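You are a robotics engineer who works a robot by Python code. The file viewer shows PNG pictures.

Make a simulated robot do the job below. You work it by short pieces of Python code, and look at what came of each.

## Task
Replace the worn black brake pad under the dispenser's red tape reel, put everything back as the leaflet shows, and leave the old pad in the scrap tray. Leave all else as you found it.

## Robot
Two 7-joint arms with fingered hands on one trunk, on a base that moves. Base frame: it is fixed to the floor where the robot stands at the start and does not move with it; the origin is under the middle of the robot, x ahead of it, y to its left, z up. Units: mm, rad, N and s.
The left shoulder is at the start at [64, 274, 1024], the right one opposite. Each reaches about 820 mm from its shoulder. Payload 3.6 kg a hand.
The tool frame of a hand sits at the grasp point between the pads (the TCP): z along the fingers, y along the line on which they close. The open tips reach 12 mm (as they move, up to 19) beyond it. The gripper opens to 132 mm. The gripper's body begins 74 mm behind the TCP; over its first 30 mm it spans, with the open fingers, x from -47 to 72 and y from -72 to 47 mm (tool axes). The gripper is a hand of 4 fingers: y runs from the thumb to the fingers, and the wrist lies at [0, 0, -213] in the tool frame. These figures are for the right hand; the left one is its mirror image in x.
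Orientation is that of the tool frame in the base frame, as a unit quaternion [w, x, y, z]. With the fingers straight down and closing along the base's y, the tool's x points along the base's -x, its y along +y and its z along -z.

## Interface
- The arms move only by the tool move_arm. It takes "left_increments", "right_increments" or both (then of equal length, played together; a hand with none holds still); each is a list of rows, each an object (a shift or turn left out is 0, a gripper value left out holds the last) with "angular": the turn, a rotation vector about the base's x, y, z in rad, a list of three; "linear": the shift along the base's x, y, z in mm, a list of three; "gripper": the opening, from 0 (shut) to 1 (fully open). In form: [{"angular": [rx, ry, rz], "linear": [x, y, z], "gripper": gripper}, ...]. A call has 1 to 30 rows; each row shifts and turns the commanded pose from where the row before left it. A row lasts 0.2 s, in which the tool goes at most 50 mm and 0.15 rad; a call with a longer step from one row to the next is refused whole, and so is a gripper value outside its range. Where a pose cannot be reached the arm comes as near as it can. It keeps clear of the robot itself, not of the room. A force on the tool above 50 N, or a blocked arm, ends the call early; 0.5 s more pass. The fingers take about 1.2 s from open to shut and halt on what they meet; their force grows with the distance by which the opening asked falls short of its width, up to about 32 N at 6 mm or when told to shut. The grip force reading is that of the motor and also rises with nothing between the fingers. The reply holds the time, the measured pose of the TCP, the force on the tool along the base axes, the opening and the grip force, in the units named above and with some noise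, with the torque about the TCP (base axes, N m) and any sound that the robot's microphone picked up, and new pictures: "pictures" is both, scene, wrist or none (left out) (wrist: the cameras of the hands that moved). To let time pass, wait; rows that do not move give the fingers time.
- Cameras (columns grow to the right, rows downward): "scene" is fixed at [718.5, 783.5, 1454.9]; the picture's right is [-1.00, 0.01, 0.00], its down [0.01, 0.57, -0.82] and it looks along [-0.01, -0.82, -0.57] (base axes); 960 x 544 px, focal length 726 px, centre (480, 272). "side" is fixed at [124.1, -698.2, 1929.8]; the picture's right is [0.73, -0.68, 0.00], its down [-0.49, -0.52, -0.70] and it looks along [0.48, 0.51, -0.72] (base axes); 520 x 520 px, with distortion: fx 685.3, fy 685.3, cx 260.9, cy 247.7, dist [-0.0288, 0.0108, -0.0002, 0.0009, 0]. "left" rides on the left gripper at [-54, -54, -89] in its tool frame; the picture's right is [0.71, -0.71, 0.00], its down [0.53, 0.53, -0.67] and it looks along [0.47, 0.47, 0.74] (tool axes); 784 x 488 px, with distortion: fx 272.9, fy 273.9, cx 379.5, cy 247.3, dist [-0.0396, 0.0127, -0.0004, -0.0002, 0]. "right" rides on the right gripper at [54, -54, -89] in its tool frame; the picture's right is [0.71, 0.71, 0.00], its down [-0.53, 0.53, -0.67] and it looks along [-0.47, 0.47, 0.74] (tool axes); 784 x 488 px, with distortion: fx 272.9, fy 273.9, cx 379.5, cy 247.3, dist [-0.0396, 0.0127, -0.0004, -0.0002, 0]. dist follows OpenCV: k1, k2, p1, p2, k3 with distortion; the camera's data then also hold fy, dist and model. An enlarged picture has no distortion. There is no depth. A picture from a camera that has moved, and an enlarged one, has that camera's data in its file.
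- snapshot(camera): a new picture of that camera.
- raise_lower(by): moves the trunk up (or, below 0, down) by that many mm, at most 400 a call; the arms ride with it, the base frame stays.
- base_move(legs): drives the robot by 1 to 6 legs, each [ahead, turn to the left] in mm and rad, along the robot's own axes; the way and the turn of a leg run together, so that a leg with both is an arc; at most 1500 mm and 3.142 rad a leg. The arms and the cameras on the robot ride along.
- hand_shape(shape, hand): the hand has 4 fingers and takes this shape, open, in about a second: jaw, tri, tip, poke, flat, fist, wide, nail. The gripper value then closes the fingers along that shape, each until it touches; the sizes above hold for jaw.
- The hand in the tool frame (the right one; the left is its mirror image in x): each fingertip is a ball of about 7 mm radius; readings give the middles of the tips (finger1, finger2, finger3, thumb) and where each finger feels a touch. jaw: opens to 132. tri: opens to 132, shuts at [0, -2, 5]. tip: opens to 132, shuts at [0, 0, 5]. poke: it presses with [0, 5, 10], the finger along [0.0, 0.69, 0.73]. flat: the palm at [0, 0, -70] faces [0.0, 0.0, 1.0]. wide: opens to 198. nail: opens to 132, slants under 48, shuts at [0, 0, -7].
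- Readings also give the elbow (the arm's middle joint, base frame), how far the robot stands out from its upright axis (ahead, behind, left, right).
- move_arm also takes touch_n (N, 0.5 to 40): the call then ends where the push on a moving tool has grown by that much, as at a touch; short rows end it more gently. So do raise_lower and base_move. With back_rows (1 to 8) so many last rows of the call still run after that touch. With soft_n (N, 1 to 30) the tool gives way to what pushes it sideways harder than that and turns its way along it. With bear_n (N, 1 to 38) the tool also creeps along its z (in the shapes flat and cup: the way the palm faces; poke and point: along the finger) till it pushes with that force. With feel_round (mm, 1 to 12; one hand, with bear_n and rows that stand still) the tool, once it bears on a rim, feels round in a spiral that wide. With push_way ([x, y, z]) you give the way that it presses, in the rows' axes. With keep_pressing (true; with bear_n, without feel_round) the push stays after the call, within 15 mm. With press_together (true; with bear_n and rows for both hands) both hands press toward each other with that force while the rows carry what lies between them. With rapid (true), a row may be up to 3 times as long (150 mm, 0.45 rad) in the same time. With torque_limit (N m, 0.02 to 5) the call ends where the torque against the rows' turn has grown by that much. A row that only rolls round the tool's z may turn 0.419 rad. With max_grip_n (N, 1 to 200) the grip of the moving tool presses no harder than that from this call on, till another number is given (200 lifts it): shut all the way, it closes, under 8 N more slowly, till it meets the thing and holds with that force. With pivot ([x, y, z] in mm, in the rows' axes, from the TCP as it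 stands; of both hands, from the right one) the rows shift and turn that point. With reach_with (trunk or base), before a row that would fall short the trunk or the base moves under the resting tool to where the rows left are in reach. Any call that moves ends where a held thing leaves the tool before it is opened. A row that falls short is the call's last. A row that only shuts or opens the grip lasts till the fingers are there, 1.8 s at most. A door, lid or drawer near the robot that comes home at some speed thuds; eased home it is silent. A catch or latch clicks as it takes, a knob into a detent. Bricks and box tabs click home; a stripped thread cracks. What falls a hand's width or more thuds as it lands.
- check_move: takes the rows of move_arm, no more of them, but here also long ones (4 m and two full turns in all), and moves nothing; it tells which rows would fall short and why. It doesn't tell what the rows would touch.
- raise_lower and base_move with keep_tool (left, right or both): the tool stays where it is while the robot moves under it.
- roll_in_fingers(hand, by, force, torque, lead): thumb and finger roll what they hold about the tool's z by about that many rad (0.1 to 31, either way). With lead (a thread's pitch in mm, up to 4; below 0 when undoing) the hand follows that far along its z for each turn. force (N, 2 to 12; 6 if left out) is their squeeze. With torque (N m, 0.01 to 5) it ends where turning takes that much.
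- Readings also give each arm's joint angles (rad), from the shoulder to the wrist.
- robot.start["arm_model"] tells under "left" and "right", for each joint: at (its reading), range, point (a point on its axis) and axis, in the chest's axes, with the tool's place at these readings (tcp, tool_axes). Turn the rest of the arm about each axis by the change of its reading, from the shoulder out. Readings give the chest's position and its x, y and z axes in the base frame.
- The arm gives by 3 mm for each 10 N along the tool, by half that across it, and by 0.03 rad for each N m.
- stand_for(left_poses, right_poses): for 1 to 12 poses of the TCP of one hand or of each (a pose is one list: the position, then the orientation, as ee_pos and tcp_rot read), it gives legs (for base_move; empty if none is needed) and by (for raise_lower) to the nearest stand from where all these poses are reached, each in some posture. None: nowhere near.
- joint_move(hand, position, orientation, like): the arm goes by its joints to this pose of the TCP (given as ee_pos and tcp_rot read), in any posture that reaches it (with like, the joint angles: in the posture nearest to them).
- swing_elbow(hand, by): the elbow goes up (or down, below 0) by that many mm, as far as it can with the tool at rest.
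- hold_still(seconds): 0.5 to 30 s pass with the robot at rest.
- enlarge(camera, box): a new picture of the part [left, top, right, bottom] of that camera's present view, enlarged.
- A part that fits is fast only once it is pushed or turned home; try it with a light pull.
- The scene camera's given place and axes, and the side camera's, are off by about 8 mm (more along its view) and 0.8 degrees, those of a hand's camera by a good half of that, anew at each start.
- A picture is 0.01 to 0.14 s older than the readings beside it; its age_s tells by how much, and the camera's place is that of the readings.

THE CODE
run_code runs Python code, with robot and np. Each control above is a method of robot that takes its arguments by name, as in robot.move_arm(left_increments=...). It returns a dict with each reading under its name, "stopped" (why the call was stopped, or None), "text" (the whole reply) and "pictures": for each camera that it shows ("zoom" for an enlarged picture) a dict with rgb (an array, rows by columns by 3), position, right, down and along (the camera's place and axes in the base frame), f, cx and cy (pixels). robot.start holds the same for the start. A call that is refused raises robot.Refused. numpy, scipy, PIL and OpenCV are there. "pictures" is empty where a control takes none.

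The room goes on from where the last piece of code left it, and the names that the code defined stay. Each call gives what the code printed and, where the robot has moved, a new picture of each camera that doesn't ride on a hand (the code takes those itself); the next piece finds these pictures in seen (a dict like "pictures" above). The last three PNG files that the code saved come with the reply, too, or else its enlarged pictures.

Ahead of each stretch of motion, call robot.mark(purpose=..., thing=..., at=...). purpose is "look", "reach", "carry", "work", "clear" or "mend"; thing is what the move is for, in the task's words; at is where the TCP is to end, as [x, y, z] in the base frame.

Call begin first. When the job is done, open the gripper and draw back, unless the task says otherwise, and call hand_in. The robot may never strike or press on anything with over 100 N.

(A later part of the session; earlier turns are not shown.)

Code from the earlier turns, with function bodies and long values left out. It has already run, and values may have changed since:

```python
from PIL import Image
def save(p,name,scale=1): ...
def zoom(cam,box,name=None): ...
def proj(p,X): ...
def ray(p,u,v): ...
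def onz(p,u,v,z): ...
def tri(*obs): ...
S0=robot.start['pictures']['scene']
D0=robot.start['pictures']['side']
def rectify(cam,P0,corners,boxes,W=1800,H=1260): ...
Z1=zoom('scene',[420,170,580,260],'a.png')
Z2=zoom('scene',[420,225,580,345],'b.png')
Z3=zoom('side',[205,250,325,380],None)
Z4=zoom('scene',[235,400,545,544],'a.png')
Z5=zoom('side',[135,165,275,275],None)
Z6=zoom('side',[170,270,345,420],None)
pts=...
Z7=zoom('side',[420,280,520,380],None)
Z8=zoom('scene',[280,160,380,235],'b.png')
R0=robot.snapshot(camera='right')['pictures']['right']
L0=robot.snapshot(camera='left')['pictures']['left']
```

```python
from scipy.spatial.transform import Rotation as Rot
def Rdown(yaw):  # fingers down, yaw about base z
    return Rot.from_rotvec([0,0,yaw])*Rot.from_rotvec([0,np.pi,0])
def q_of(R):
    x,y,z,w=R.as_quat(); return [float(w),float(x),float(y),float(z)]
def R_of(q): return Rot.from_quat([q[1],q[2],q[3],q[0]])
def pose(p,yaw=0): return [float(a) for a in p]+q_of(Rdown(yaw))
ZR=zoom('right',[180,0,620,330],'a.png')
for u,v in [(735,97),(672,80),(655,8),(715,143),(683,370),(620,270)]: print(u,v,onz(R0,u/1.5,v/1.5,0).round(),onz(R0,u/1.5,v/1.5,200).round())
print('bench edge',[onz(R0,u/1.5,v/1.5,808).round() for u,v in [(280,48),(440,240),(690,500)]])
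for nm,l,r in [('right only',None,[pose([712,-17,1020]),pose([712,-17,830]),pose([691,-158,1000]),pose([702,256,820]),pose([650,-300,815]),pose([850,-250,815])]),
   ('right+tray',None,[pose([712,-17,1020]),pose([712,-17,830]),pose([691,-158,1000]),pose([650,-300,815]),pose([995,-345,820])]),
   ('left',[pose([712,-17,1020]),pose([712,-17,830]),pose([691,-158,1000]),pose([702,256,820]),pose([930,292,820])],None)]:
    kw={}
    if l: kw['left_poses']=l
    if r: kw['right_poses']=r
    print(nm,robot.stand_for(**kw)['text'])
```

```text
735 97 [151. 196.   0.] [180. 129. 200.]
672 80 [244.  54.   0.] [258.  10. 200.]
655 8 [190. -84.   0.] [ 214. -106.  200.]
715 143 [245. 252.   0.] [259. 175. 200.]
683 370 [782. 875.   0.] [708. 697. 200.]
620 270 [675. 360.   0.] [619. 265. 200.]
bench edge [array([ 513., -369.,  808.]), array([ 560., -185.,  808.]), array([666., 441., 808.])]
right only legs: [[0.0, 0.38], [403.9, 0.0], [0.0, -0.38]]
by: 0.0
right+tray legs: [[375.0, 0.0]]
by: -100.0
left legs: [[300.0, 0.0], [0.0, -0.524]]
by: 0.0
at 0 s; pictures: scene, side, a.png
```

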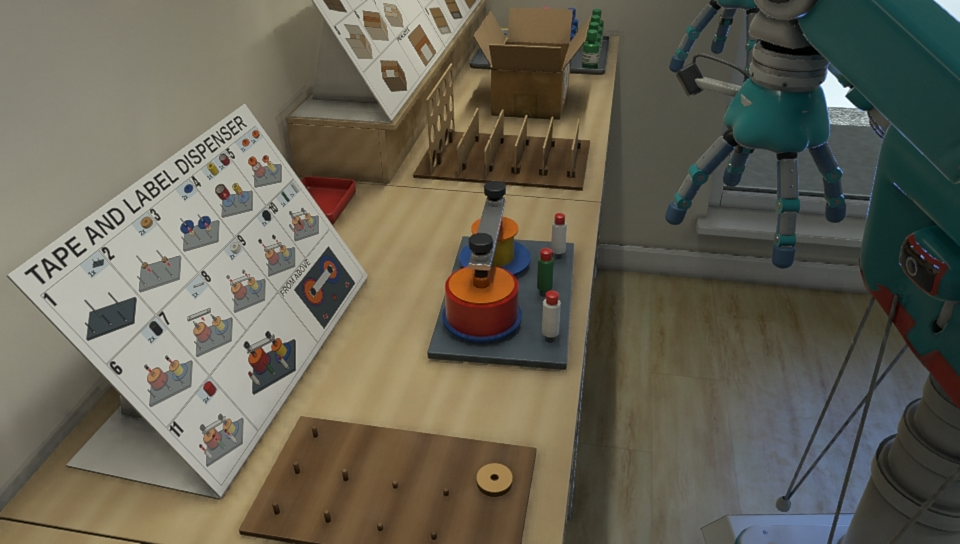

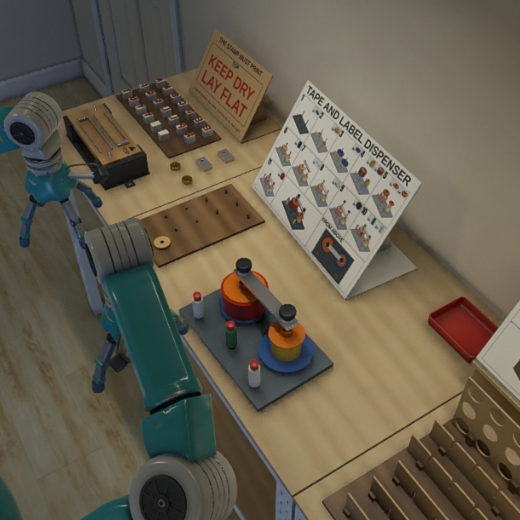

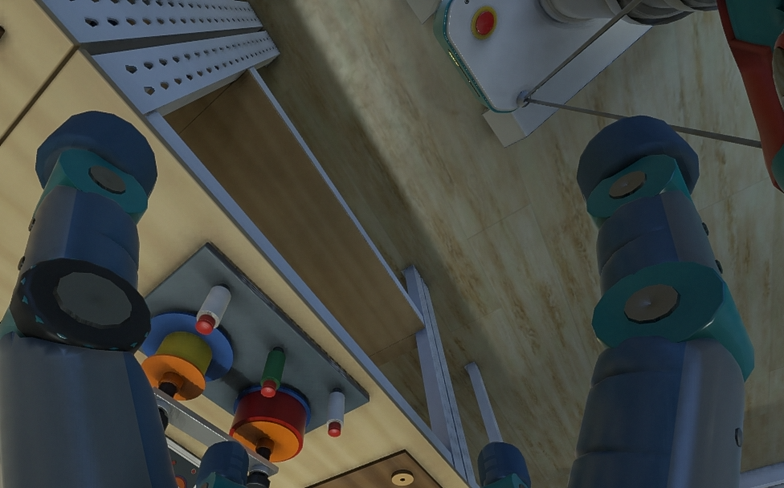

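```python
ZH=zoom('scene',[650,20,870,280],'a.png')
boxes=[[x,y,x+160,y+90] for x in (0,110,220) for y in range(95,480,65)]
big=rectify('scene',S0,[[7,275],[245,104],[368,277],[220,497]],boxes,3600,2520)
b=np.vstack([np.hstack([big[470:920,100:760],big[470:920,1480:2140],big[470:920,2860:3520]]),np.hstack([big[1170:1620,790:1450],big[1170:1620,1480:2140],big[1170:1620,2180:2840]])])
Image.fromarray(b).save('b.png')
AM=robot.start['arm_model']['left']
def fk(q):
    R=np.eye(3);t=np.zeros(3);pts=[]
    for i in range(7):
        a=np.array(AM['axis'][i]);p=np.array(AM['point'][i])
        pts.append(R@p+t)
        Ri=Rot.from_rotvec(a/np.linalg.norm(a)*(q[i]-AM['at'][i])).as_matrix()
        t=R@(p-Ri@p)+t;R=R@Ri
    return R@np.array(AM['tcp'])+t,R@np.array(AM['tool_axes']).T,pts
from scipy.optimize import least_squares
lo,hi=np.array(AM['range']).T
def ik(P,Rt,cp,cR,q0):
    def f(q):
        p,R,_=fk(q)
        return np.r_[(cp+cR@p-P),200*Rot.from_matrix(Rt.T@cR@R).as_rotvec(),0.5*((q-(lo+hi)/2)/(hi-lo)*2)**3]
    s=least_squares(f,np.clip(q0,lo+.02,hi-.02),bounds=(lo+.01,hi-.01))
    return s.x,np.linalg.norm(s.fun[:6])
HB=-0.187; NV=np.array([np.cos(HB),np.sin(HB),0]); TV=np.array([-np.sin(HB),np.cos(HB),0]); UP=np.array([0,0,1.])
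def B(n,t,z): return n*NV+t*TV+z*UP
def nt(p): p=np.array(p,float); return np.array([p@NV,p@TV,p[2]]).round(1)
YAW=HB+np.pi/4
Rv=Rdown(YAW)
def Rtilt(th,yaw=0): return Rot.from_rotvec([0,0,yaw])*Rot.from_rotvec(-NV*th)*Rv
print(Rtilt(1.0).apply([0,0,1]))
tests={'R hi':(B(703,116,1000),Rv),'R lo':(B(703,116,870),Rv),'Y hi':(B(709,-27,1000),Rv),'newpad':(B(642,382,825),Rv),'reel':(B(700,-190,850),Rv),'reelhi':(B(700,-190,1020),Rv),'far':(B(820,-100,820),Rv),'near':(B(615,235,820),Rv),
'tilt lo':(B(703,105,855),Rtilt(.96)),'tilt hi':(B(703,105,990),Rtilt(.96)),'tray':(B(1045,-165,840),Rtilt(.96,1.2))}
for tb,dz in [(-174,0),(-174,120),(-100,60)]:
    cR=(Rot.from_rotvec([0,0,HB])*Rot.from_rotvec([0,0.116,0])).as_matrix(); cp=B(280+25,tb,998+dz)
    print(tb,dz)
    for k,(P,R) in tests.items():
        q,e=ik(P,R.as_matrix(),cp,cR,np.array([1.5,.8,-1,1.3,-1,1.5,-.5])); print('  ',k,round(e,1),q.round(2),nt(cp+cR@fk(q)[2][3]))
```

```text
[-0.15643958 -0.82680111 -0.54030231]
-174 0
   R hi 0.0 [ 2.16  1.39 -1.61  1.86 -1.04  1.65  0.11] [ 504.   322.8 1175.4]
   R lo 0.0 [ 1.82  1.39 -1.55  2.05 -1.28  1.42  0.21] [ 523.   339.9 1118. ]
   Y hi 0.0 [ 2.22  1.01 -1.58  1.75 -0.97  1.55  0.36] [ 569.   226.1 1202.4]
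   newpad 0.0 [ 0.26  1.98 -0.38  1.81 -1.22  1.27 -0.63] [ 363.1  397.3 1113.5]
   reel 0.0 [ 2.02  0.48 -1.58  1.6  -1.2   1.31  0.67] [ 640.3   86.  1126.5]
   reelhi 0.0 [ 2.32  0.53 -1.55  1.36 -0.88  1.56  0.48] [ 591.4   77.8 1216.4]
   far 0.0 [ 1.87  0.57 -1.63  1.29 -1.24  1.35  0.25] [ 650.8  128.7 1086. ]
   near 0.0 [ 0.69  1.81 -0.57  2.27 -1.39  1.4  -0.04] [ 386.4  407.  1076.7]
   tilt lo 0.0 [ 0.92  1.57 -0.91  1.88 -0.57  1.03 -0.61] [ 444.8  400.9 1025.5]
   tilt hi 0.0 [ 1.3   1.68 -0.98  1.83 -0.45  1.21 -0.41] [ 439.2  394.2 1080.8]
   tray 0.0 [ 1.69  0.34 -1.56  0.79 -2.    0.55  1.6 ] [ 658.3   74.3 1012. ]
-174 120
   R hi 0.0 [ 1.85  1.39 -1.55  2.04 -1.26  1.44  0.2 ] [ 521.2  339.2 1242.9]
   R lo 0.0 [ 1.49  1.3  -1.51  2.05 -1.57  1.27  0.28] [ 544.7  342.4 1169.3]
   Y hi 0.0 [ 1.97  0.98 -1.59  1.92 -1.21  1.37  0.49] [ 600.6  236.9 1261.5]
   newpad 0.0 [ 0.63  1.77 -0.97  1.8  -1.45  1.07 -0.55] [ 387.7  411.9 1172.8]
   reel 0.0 [ 1.78  0.38 -1.64  1.58 -1.46  1.21  0.74] [ 657.8   79.1 1160.8]
   reelhi 0.0 [ 2.11  0.51 -1.57  1.56 -1.1   1.37  0.62] [ 627.9   86.9 1276.8]
   far 0.0 [ 1.63  0.48 -1.61  1.22 -1.46  1.24  0.26] [ 658.5  123.  1122.2]
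   near 0.0 [ 0.75  1.66 -1.    2.23 -1.73  1.18  0.04] [ 414.6  409.7 1147.3]
   tilt lo 0.0 [ 0.74  1.39 -0.97  1.76 -0.69  0.94 -0.78] [ 457.7  393.7 1079.7]
   tilt hi 0.0 [ 0.95  1.59 -0.91  1.88 -0.56  1.05 -0.59] [ 443.4  400.8 1152.5]
   tray 0.0 [ 1.5   0.11 -1.6   0.41 -1.95  0.34  1.44] [ 638.4   25.4 1051.6]
-100 60
   R hi 0.0 [ 2.06  1.21 -1.58  1.95 -1.11  1.49  0.32] [ 551.4  362.3 1224.4]
   R lo 0.0 [ 1.75  1.15 -1.57  2.05 -1.41  1.31  0.44] [ 580.9  369.  1152.6]
   Y hi 0.0 [ 2.14  0.79 -1.57  1.72 -1.06  1.43  0.51] [ 607.7  242.8 1239.2]
   newpad 0.0 [ 0.75  1.82 -0.89  2.04 -1.45  1.23 -0.3 ] [ 387.2  482.2 1131.6]
   reel 0.0 [ 1.95  0.2  -1.6   1.33 -1.27  1.28  0.67] [ 640.2   83.5 1136.3]
   reelhi 0.0 [ 2.26  0.29 -1.55  1.19 -0.95  1.5   0.52] [ 602.3   82.4 1237.4]
   far 0.0 [ 1.78  0.3  -1.62  1.04 -1.31  1.32  0.26] [ 655.5  129.7 1096. ]
   near 0.0 [ 1.21  1.59 -1.25  2.38 -1.62  1.31  0.3 ] [ 459.7  466.8 1109.8]
   tilt lo 0.0 [ 0.86  1.35 -0.91  1.95 -0.86  0.86 -0.42] [ 480.6  458.1 1025.7]
   tilt hi 0.0 [ 1.15  1.5  -0.89  1.99 -0.67  0.98 -0.24] [ 477.6  460.4 1098.7]
   tray 10.9 [ 1.62 -0.08 -1.57  0.19 -1.78  0.42  1.29] [ 619.5   35.1 1015.4]
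at 0 s; pictures: a.png, b.png
```

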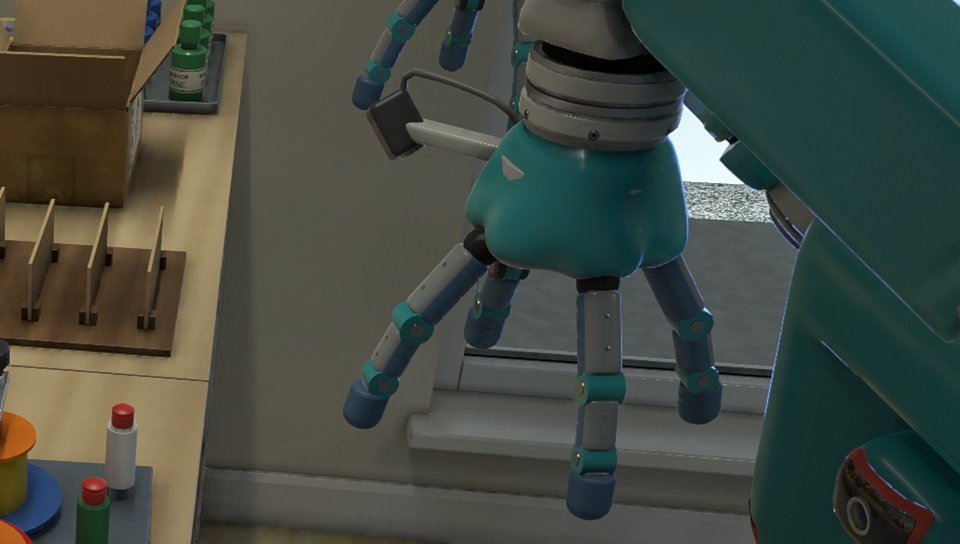

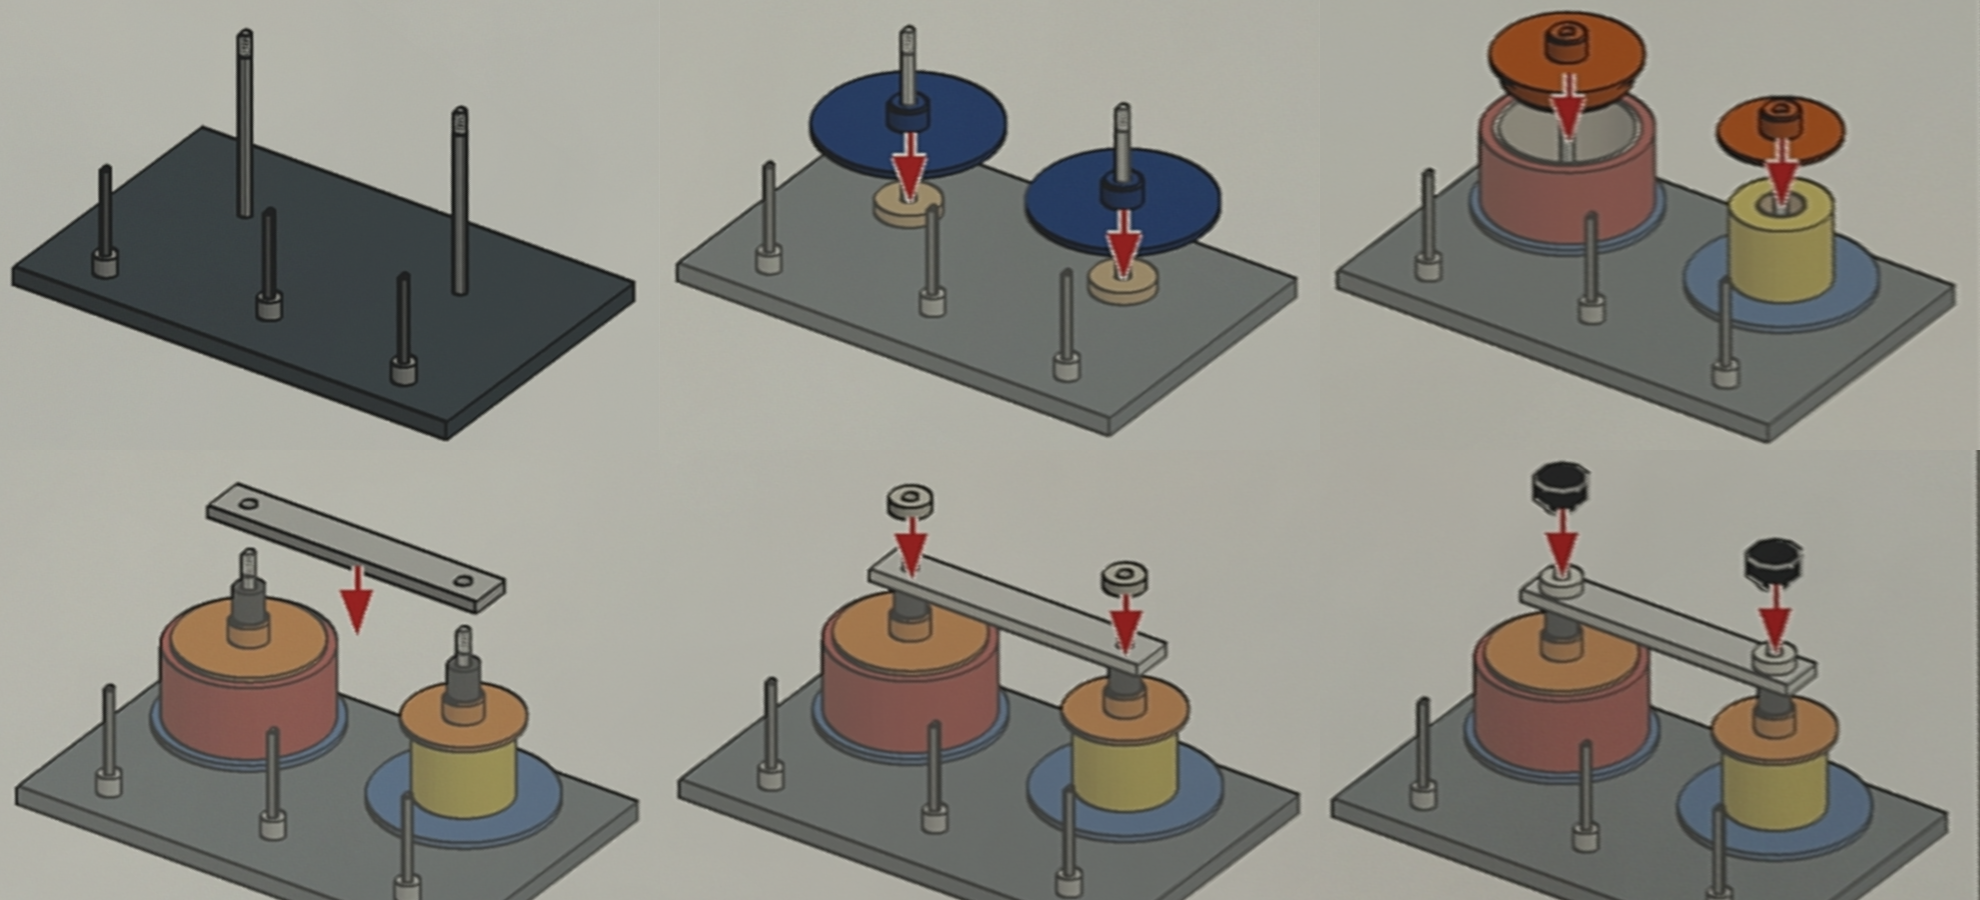

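```python
print(tri((R0,716/1.5,144/1.5),(L0,627/1.5,143/1.5)),tri((R0,692/1.5,116/1.5),(L0,660/1.5,112/1.5)),tri((R0,693/1.5,20/1.5),(L0,761/1.5,88/1.5)),tri((R0,668/1.5,60/1.5),(L0,712/1.5,72/1.5)))
print(nt(onz(R0,485/1.5,50/1.5,0)),nt(onz(R0,620/1.5,270/1.5,0)))
for z in (150,250,350): print(z,nt(onz(R0,457/1.5,68/1.5,z)),nt(onz(R0,632/1.5,330/1.5,z)))
def drive(legs,s=(0,0,0)):
    x,y,h=s;path=[]
    for L,a in legs:
        for i in range(100):
            h+=a/200;x+=L/100*np.cos(h);y+=L/100*np.sin(h);h+=a/200;path.append((x,y,h))
    return np.array(path)
goal=B(275,-174,0)
def f(v):
    e=drive([[70,v[0]],[v[1],HB-v[0]]])[-1]; return e[:2]-goal[:2]
s=least_squares(f,[-1.3,280]); legs=[[70,float(s.x[0])],[float(s.x[1]),float(HB-s.x[0])]]; print(legs)
P=drive(legs)
for c in [(255,255),(255,-255),(-255,255),(-255,-255)]:
    w=np.stack([P[:,0]+c[0]*np.cos(P[:,2])-c[1]*np.sin(P[:,2]),P[:,1]+c[0]*np.sin(P[:,2])+c[1]*np.cos(P[:,2])],-1)
    print(c,(w@NV[:2]).max().round())
```

```text
(array([252.7, 203.4, 139.6]), [2.1, 2.1]) (array([258.5, 108.6, 162.7]), [6.1, 6.1]) (array([179.5, -50.5, 268. ]), [3.7, 3.7]) (array([236.5, -12.8, 154. ]), [4.0, 4.0])
[ 572.6 -207.6    0. ] [595.9 479.    0. ]
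150 [ 617.5 -211.9  150. ] [641.7 609.2 150. ]
250 [ 594.1 -206.4  250. ] [616.1 538.1 250. ]
350 [ 570.7 -200.9  350. ] [590.4 467.1 350. ]
[[70, -1.3524497428203408], [276.2334680751202, 1.1654497428203408]]
(255, 255) 531.0
(255, -255) 530.0
(-255, 255) 191.0
(-255, -255) 20.0
at 0 s; pictures: none, as the robot has not moved
```

```python
robot.mark(purpose='reach',thing='knobs of the dispenser',at=[float(a) for a in B(737,11,1109)])
r=robot.base_move(legs=legs)
print(r['text'])
L1=robot.snapshot(camera='left')['pictures']['left']; save(L1,'a.png',1.5)
```

```text
clock: 7.0
left_ee_pos: [724.0, -131.1, 1109.6]
left_tcp_rot: [-0.001, 0.089, 0.996, 0.0]
left_force: [-0.2, -0.8, 0.2]
left_torque: [0.01, 0.0, -0.03]
left_finger_gap: 131.8
left_grip_force: 0.1
left_shape: jaw
left_fingertips: [[-73.7, 0.1, 4.8], [0.2, 72.6, 5.0], [72.7, -0.2, 5.4], [-0.2, -73.2, 4.7]]
left_joint angles: [2.128, 0.944, -1.192, 1.353, -1.093, 2.011, -0.55]
left_elbow: [604.4, 100.1, 1187.2]
right_ee_pos: [589.1, -459.6, 1133.1]
right_tcp_rot: [-0.001, 0.089, 0.996, 0.0]
right_force: [0.1, 0.2, -1.3]
right_torque: [-0.01, 0.01, -0.01]
right_finger_gap: 131.6
right_grip_force: 0.0
right_shape: jaw
right_fingertips: [[72.0, 0.6, 4.8], [-0.1, 72.6, 5.0], [-72.2, -0.5, 4.5], [-0.2, -72.9, 4.8]]
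right_joint angles: [2.21, 1.0, -1.14, 1.56, -0.92, 2.011, 2.829]
right_elbow: [446.5, -671.9, 1209.9]
trunk travel left (down, up): [-275.0, 401.0]
robot x, y, heading: [239.0, -230.4, -0.177]
stands out: [542.0, 260.0, 457.0, 467.0]
chest position: [262.6, -234.0, 997.2]
chest axes: [[0.9775, -0.1761, -0.1163], [0.1773, 0.9842, 0.0], [0.1145, -0.0207, 0.9932]]
at 7 s; pictures: scene, side, a.png
```

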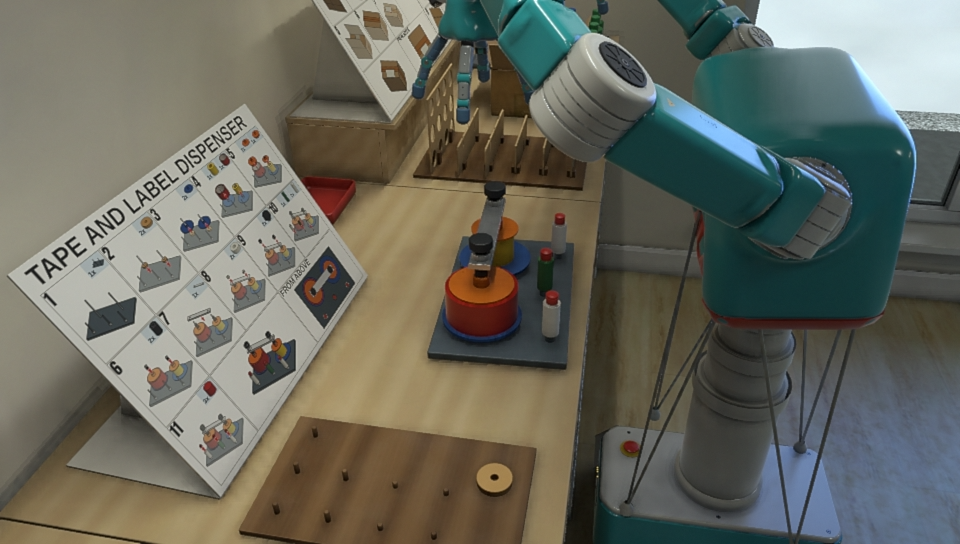

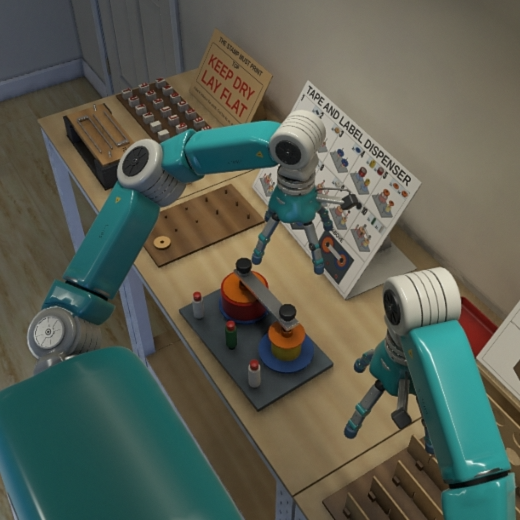

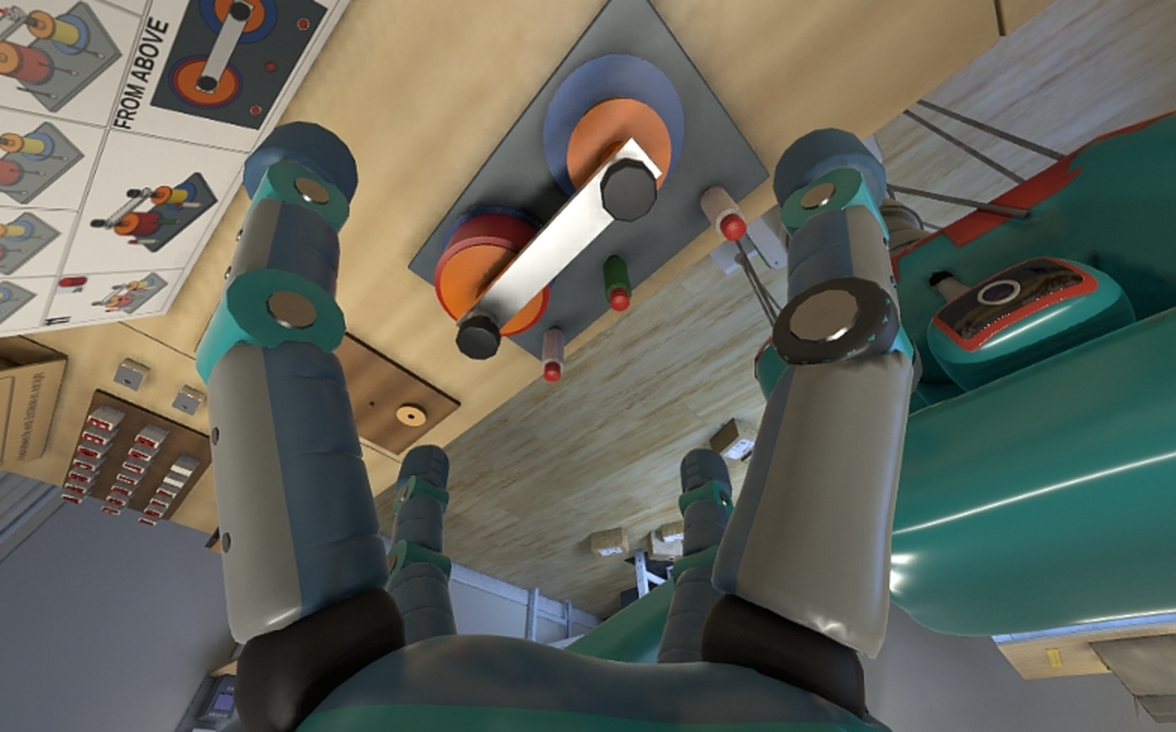

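```python
print(L1['position'],L1['along'])
A1=zoom('left',[350,50,530,170]); save(A1,'a.png',1.5)
A2=zoom('left',[260,140,440,260]); save(A2,'b.png',1.5)
A3=zoom('left',[200,220,340,310]); save(A3,'c.png',1.5)
for z in (A1,A2,A3): print(z['f'],z['cx'],z['cy'],z['position'],z['along'])
```

```text
[ 769.  -194.  1197.9] [-0.3826  0.5473 -0.7443]
1073.5 147.4 792.3 [ 769.  -194.  1197.9] [-0.3826  0.5473 -0.7443]
1101.5 512.9 436.6 [ 769.  -194.  1197.9] [-0.3826  0.5473 -0.7443]
1461.5 986.4 147.6 [ 769.  -194.  1197.9] [-0.3826  0.5473 -0.7443]
at 7 s; pictures: a.png, b.png, c.png
```

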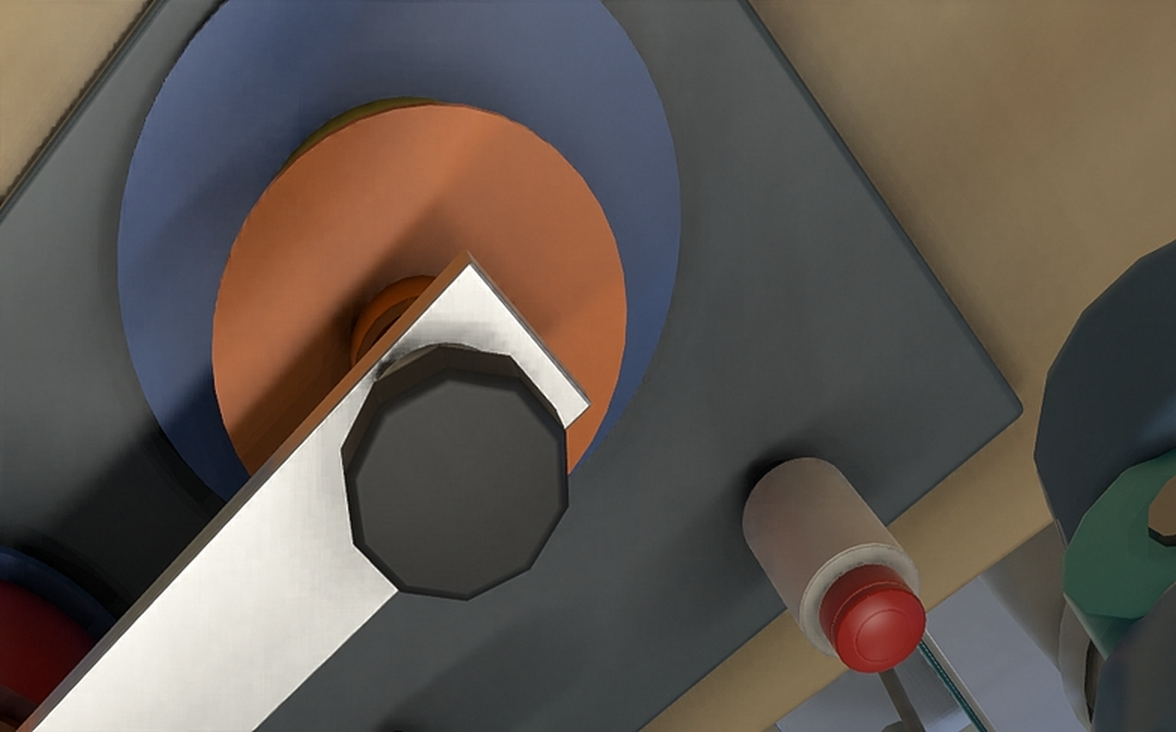

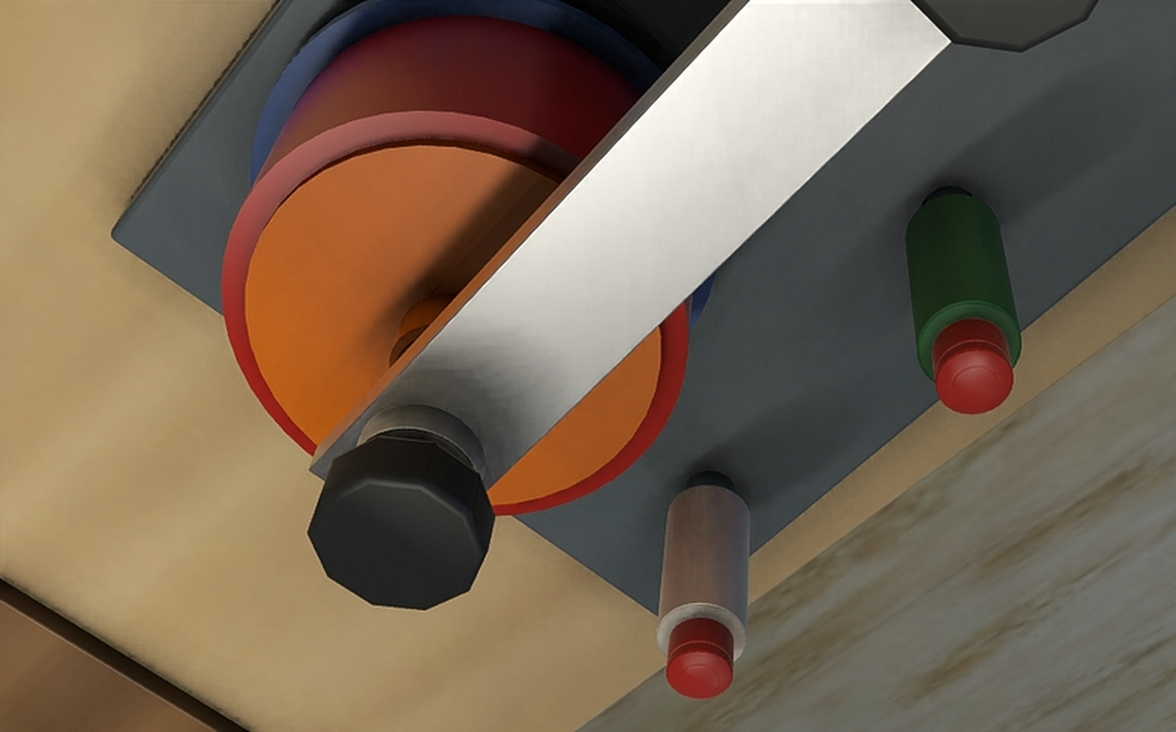

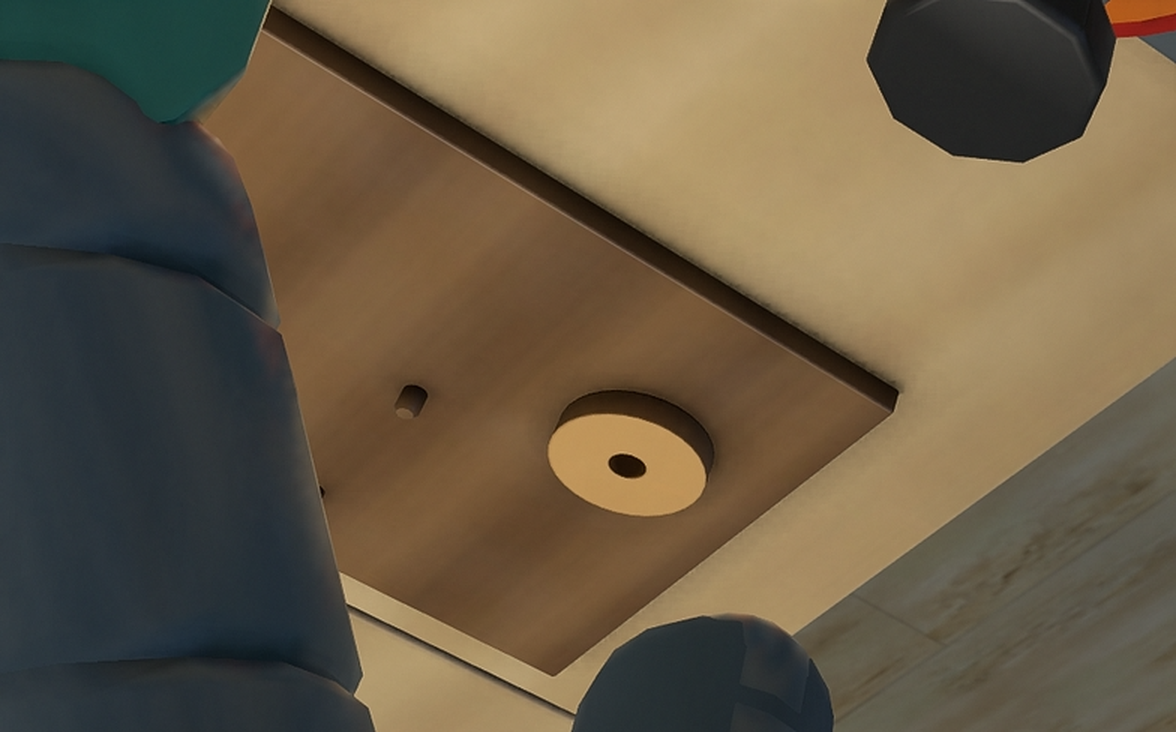

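```python
def tag(p,c): p['cam']=c; return p
for z in (S0,Z1,Z2,Z4,Z8): tag(z,'scene')
for z in (D0,Z3,Z5,Z6,Z7): tag(z,'side')
for z in (L0,L1,A1,A2,A3): tag(z,'left')
for z in (R0,ZR): tag(z,'right')
k=1/1.5
add={'knobY_top':(A1,458*k,482*k),'knobR_top':(A2,396*k,543*k),'capW2':(A1,880*k,633*k),'capG':(A2,975*k,386*k),'capW1':(A2,700*k,676*k),'pad_top':(A3,627*k,465*k),'p1':(A3,405*k,412*k),
'brd_b':(A3,893*k,411*k),'plate_far_front':(A1,1024*k,410*k),'bar_farfront':(A1,590*k,405*k)}
for n_,o in add.items(): pts[n_].append(o)
pts['capW2'].append((ZR,205,326)); pts['capG'].append((ZR,268,391)); pts['capW1'].append((ZR,334,432)); pts['pad_top'].append((ZR,402,479))
pts['plate_far_front'].append((ZR,208,243)); pts['plate_near_front']=[(Z6,55/2,310/2),(ZR,369,400),(S0,566.5,362.5)]
pts['plate_near_back']=[(A2,111*k,236*k),(S0,428.5,353)]
level=[['knobR_top','knobY_top'],['capW1','capW2','capG'],['p1','p2','p3','p4'],['p5','p6','p7','p8','p9'],['p1b','p5b','brd_a','brd_b','brd_c'],['plate_far_back','plate_far_front','plate_near_front','plate_near_back'],['bar_nearfront','bar_farfront'],['leaf_bl','leaf_br'],['leaf_tl','leaf_tr']]
CAMS=['scene','side','left','right']; SIG={'scene':(6,.009),'side':(6,.009),'left':(3,.005),'right':(3,.005)}
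CORR={c:np.zeros(6) for c in CAMS}
def cor(p,C=None):
    c=(C or CORR)[p['cam']]
    M=np.stack([p['right'],p['down'],p['along']],1); U,_,Vt=np.linalg.svd(M); M=U@Vt
    M2=M@Rot.from_rotvec(c[3:]).as_matrix()
    q=dict(p); q['position']=np.array(p['position'])+M@c[:3]; q['right'],q['down'],q['along']=M2.T
    return q
known=[]  # (picture,u,v,X,sigma mm)
def BA(verbose=True):
    names=list(pts); X0=np.array([tri(*pts[n])[0] for n in names])
    def f(v):
        C={c:v[6*i:6*i+6] for i,c in enumerate(CAMS)}; X=dict(zip(names,v[24:].reshape(-1,3))); res=[]; cache={}
        def cc(p):
            if id(p) not in cache: cache[id(p)]=cor(p,C)
            return cache[id(p)]
        for n in names:
            for p,u,w in pts[n]:
                q=cc(p); d=(X[n]-q['position'])@q['along']
                s=np.hypot(1.2,(0.7 if p['cam'] in('left','right') else 0.2)*q['f']/d)
                res+=list((proj(q,X[n])[0]-[u,w])/s)
        for p,u,w,Xk,sg in known:
            q=cc(p); d=(Xk-q['position'])@q['along']; res+=list((proj(q,Xk)[0]-[u,w])/(sg*q['f']/d))
        for g in level:
            zs=np.array([X[n][2] for n in g]); res+=list((zs-zs.mean())/0.3)
        for c in CAMS: res+=list(C[c][:3]/SIG[c][0])+list(C[c][3:]/SIG[c][1])
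        return np.array(res)
    s=least_squares(f,np.r_[np.zeros(24),X0.ravel()],loss='soft_l1',x_scale=np.r_[np.tile([1,1,1,.002,.002,.002],4),np.ones(X0.size)])
    for i,c in enumerate(CAMS): CORR[c]=s.x[6*i:6*i+6]
    X=dict(zip(names,s.x[24:].reshape(-1,3)))
    if verbose:
        print('rms',np.sqrt(np.mean(s.fun**2)))
        for c in CAMS: print(c,CORR[c][:3].round(1),CORR[c][3:].round(4))
        for n in names: print(n,X[n].round(1),nt(X[n]))
    return X
X=BA()
```

```text
rms 0.42773097515598707
scene [-2.4 -0.6  8.1] [ 0.003  -0.009   0.0086]
side [ -3.4   0.1 -10.7] [ 0.0098 -0.0003  0.0035]
left [ 0.4 -0.2 -0.5] [-0.0039 -0.0048 -0.0087]
right [0.9 1.  2. ] [ 0.0022  0.0016 -0.0076]
knobR_top [719.6  -6.3 966.8] [708.3 127.6 966.8]
knobY_top [ 698.8 -149.1  966.9] [714.3 -16.5 966.9]
capW1 [630.7  35.6 909.6] [613.1 152.3 909.6]
capG [629.9 -65.4 909.6] [631.1  52.8 909.6]
capW2 [ 601.4 -162.7  909.6] [621.2 -48.  909.6]
pad_top [709.1 264.2 837.1] [647.6 391.4 837.1]
p1 [760.3 278.5 835.5] [695.2 415.  835.5]
p2 [770.8 330.8 835.5] [695.8 468.3 835.5]
p3 [814.3 268.  835.5] [750.3 414.7 835.5]
p4 [824.8 320.2 835.4] [750.8 467.9 835.4]
p5 [868.4 257.  842.5] [805.4 413.9 842.5]
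p6 [878.8 309.3 842.5] [806.  467.3 842.5]
p7 [912.  194.4 842.5] [860.  360.5 842.5]
p8 [922.3 246.3 842.5] [860.5 413.5 842.5]
p9 [933.1 298.5 842.4] [861.3 466.8 842.4]
p1b [760.3 279.  828.6] [695.1 415.4 828.6]
p5b [868.8 257.3 828.6] [805.8 414.3 828.6]
brd_a [936.  163.  828.5] [889.4 334.2 828.5]
brd_b [661.4 216.8 828.4] [609.5 336.  828.4]
brd_c [966.9 319.7 828.4] [890.6 493.9 828.4]
plate_far_back [ 749.  -228.7  834. ] [778.5 -85.5 834. ]
plate_far_front [ 571.4 -203.5  834. ] [599.2 -93.7 834. ]
plate_near_front [613.9  82.1 834.1] [588.  194.8 834.1]
bar_nearfront [708.7  13.4 939.5] [693.9 144.9 939.5]
bar_farfront [ 682.5 -164.   939.4] [701.1 -34.3 939.4]
leaf_bl [999.8 275.2 825.1] [931.2 456.2 825.1]
leaf_br [ 893.4 -130.2  825.2] [902.   38.2 825.2]
leaf_tl [1144.4  238.9 1087.6] [1080.   447.5 1087.6]
leaf_tr [1037.7 -166.6 1087.6] [1050.6   29.2 1087.6]
plate_near_back [790.8  57.2 834. ] [766.4 203.2 834. ]
at 7 s; pictures: none, as the robot has not moved
```

```python
ST={'r':r,'g':1.0}
def cur(): 
    r=ST['r']; return np.array(r['left_ee_pos'],float),R_of(r['left_tcp_rot'])
def show(r=None):
    r=r or ST['r']
    p=np.array(r['left_ee_pos']);R=R_of(r['left_tcp_rot']); z=R.apply([0,0,1]); x=R.apply([-1,0,0])
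    print(f"t={r['clock']} stop={r['stopped']} pos={p} nt={nt(p)} yaw={np.arctan2(x[1],x[0]):.3f} zax={z.round(3)} F={r['left_force']} T={r['left_torque']} gap={r['left_finger_gap']} grip={r['left_grip_force']} q={r['left_joint angles']}")
    std=('clock','left_ee','left_tcp','left_force:','left_torque:','left_finger_gap','left_grip_force','left_shape','left_joint','left_elbow','right_','trunk travel','robot x','stands out','chest')
    for l in r['text'].split('\n'):
        if not l.startswith(std): print('   ',l)
def mv(rows,quiet=False,**kw):
    r=robot.move_arm(left_increments=rows,**kw); ST['r']=r
    for w in rows:
        if 'gripper' in w: ST['g']=w['gripper']
    if not quiet: show(r)
    return r
def row(d=(0,0,0),a=(0,0,0),g=None):
    w={'linear':[float(x) for x in d],'angular':[float(x) for x in a]}
    if g is not None: w['gripper']=float(np.clip(g,0,1))
    return w
def plan(wps,R1=None,rv=None,g=None,v=45,w=0.14,blend=25,rspan=(0,1),gspan=(0,0.7),acc=18,vend=8):
    """rows along waypoints with rounded corners and eased ends"""
    p0,R0_=cur(); W=[p0]+[np.array(x,float) for x in wps]
    C=[W[0]]
    for i in range(1,len(W)-1):
        a,b,c=W[i-1],W[i],W[i+1]; bl=blend[i-1] if isinstance(blend,(list,tuple)) else blend
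        la,lc=np.linalg.norm(b-a),np.linalg.norm(c-b)
        s=b-(b-a)/la*min(bl,la*(.5 if i>1 else .95)); e=b+(c-b)/lc*min(bl,lc*(.5 if i<len(W)-2 else .95))
        C+=[(1-u)**2*s+2*u*(1-u)*b+u*u*e for u in np.linspace(0,1,12)]
    C=np.array(C+[W[-1]]); S=np.r_[0,np.cumsum(np.linalg.norm(np.diff(C,axis=0),axis=1))]; L=max(S[-1],1e-6)
    if rv is None: rv=(R1*R0_.inv()).as_rotvec() if R1 is not None else np.zeros(3)
    rv=np.array(rv,float); A=np.linalg.norm(rv)
    for n in range(1,61):
        cap=np.minimum(np.minimum(acc*(np.arange(n)+0.7),vend+acc*(n-1-np.arange(n))),v)
        if cap.sum()<L: continue
        s=np.r_[0,np.cumsum(cap)]/cap.sum()
        u=np.clip((np.arange(n+1)/n-rspan[0])/(rspan[1]-rspan[0]),0,1)
        if np.diff(u).max()*A<=w: break
    Pn=np.stack([np.interp(s*L,S,C[:,j]) for j in range(3)],1); rows=[]
    for i in range(n):
        gi=None
        if g is not None:
            f=np.clip(((i+1)/n-gspan[0])/(gspan[1]-gspan[0]),0,1)
            if f>0: gi=g
        rows.append(row(Pn[i+1]-Pn[i],rv*(u[i+1]-u[i]),gi))
    return rows
def go(wps,mvkw={},**kw):
    rows=plan(wps,**kw); assert len(rows)<=30,len(rows)
    return mv(rows,**mvkw)
def mark(purpose,thing,at): robot.mark(purpose=purpose,thing=thing,at=[round(float(a),1) for a in at])
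def lz(box,name=None,sc=1.5):
    p=tag(zoom('left',box),'left')
    if name: save(p,name,sc)
    return p
def ls(name=None,sc=1.5):
    p=tag(robot.snapshot(camera='left')['pictures']['left'],'left')
    if name: save(p,name,sc)
    return p
tgt=X['knobY_top']+[0,0,42]
rows=plan([tgt],R1=Rdown(-2.3),g=0.42)
print(len(rows)); print(robot.check_move(left_increments=rows)['text'][:600])
```

```text
16
every row is in reach
left fingertips at the last pose, as now bent (base frame): [[650.0, -204.0, 1005.0], [753.0, -198.0, 1005.0], [747.0, -95.0, 1005.0], [644.0, -101.0, 1005.0]]
at 7 s; pictures: scene, side
```

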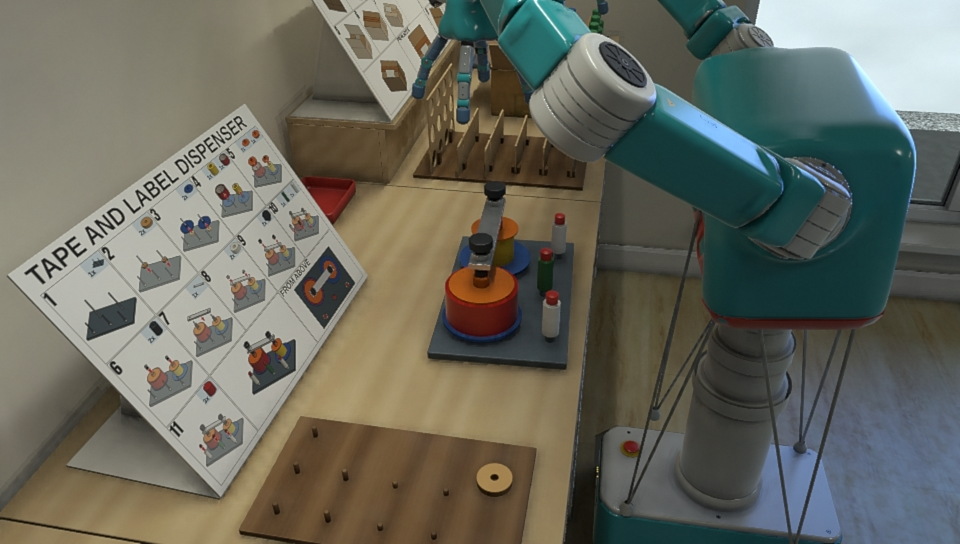

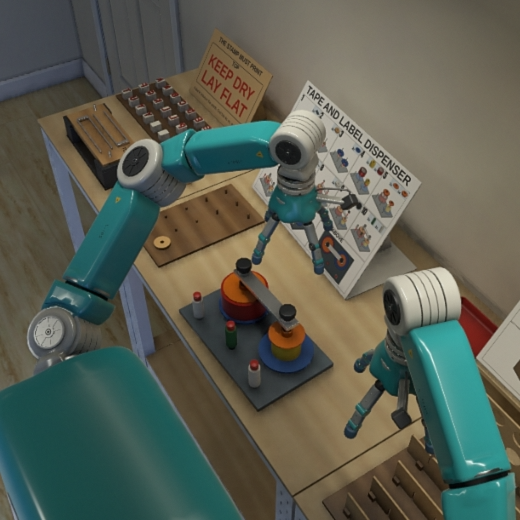

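```python
mark('reach','knob over the yellow reel',X['knobY_top'])
mv(rows)
L2=ls('a.png')
B1=lz([290,120,470,240],'b.png')
SZ=tag(zoom('scene',[420,120,580,210],'c.png'),'scene')
print(proj(cor(B1),X['knobY_top'])*1.5)
```

```text
t=11.4 stop=None pos=[ 699.8 -148.4 1010. ] nt=[ 715.2  -15.7 1010. ] yaw=-2.303 zax=[-0.004  0.    -1.   ] F=[0.1, -0.4, 0.0] T=[0.01, -0.01, 0.01] gap=55.3 grip=0.0 q=[1.944, 0.988, -1.175, 1.7, -1.136, 1.813, -2.477]
    left_fingertips: [[-34.2, 0.3, 5.3], [-0.1, 35.0, 5.1], [33.8, 0.7, 4.9], [-0.9, -33.4, 5.0]]
    left joints allow a turn about the tool's z of: [0.524, -6.109]
[[587.89096147 425.71953976]]
at 11 s; pictures: scene, side, a.png, b.png, c.png
```

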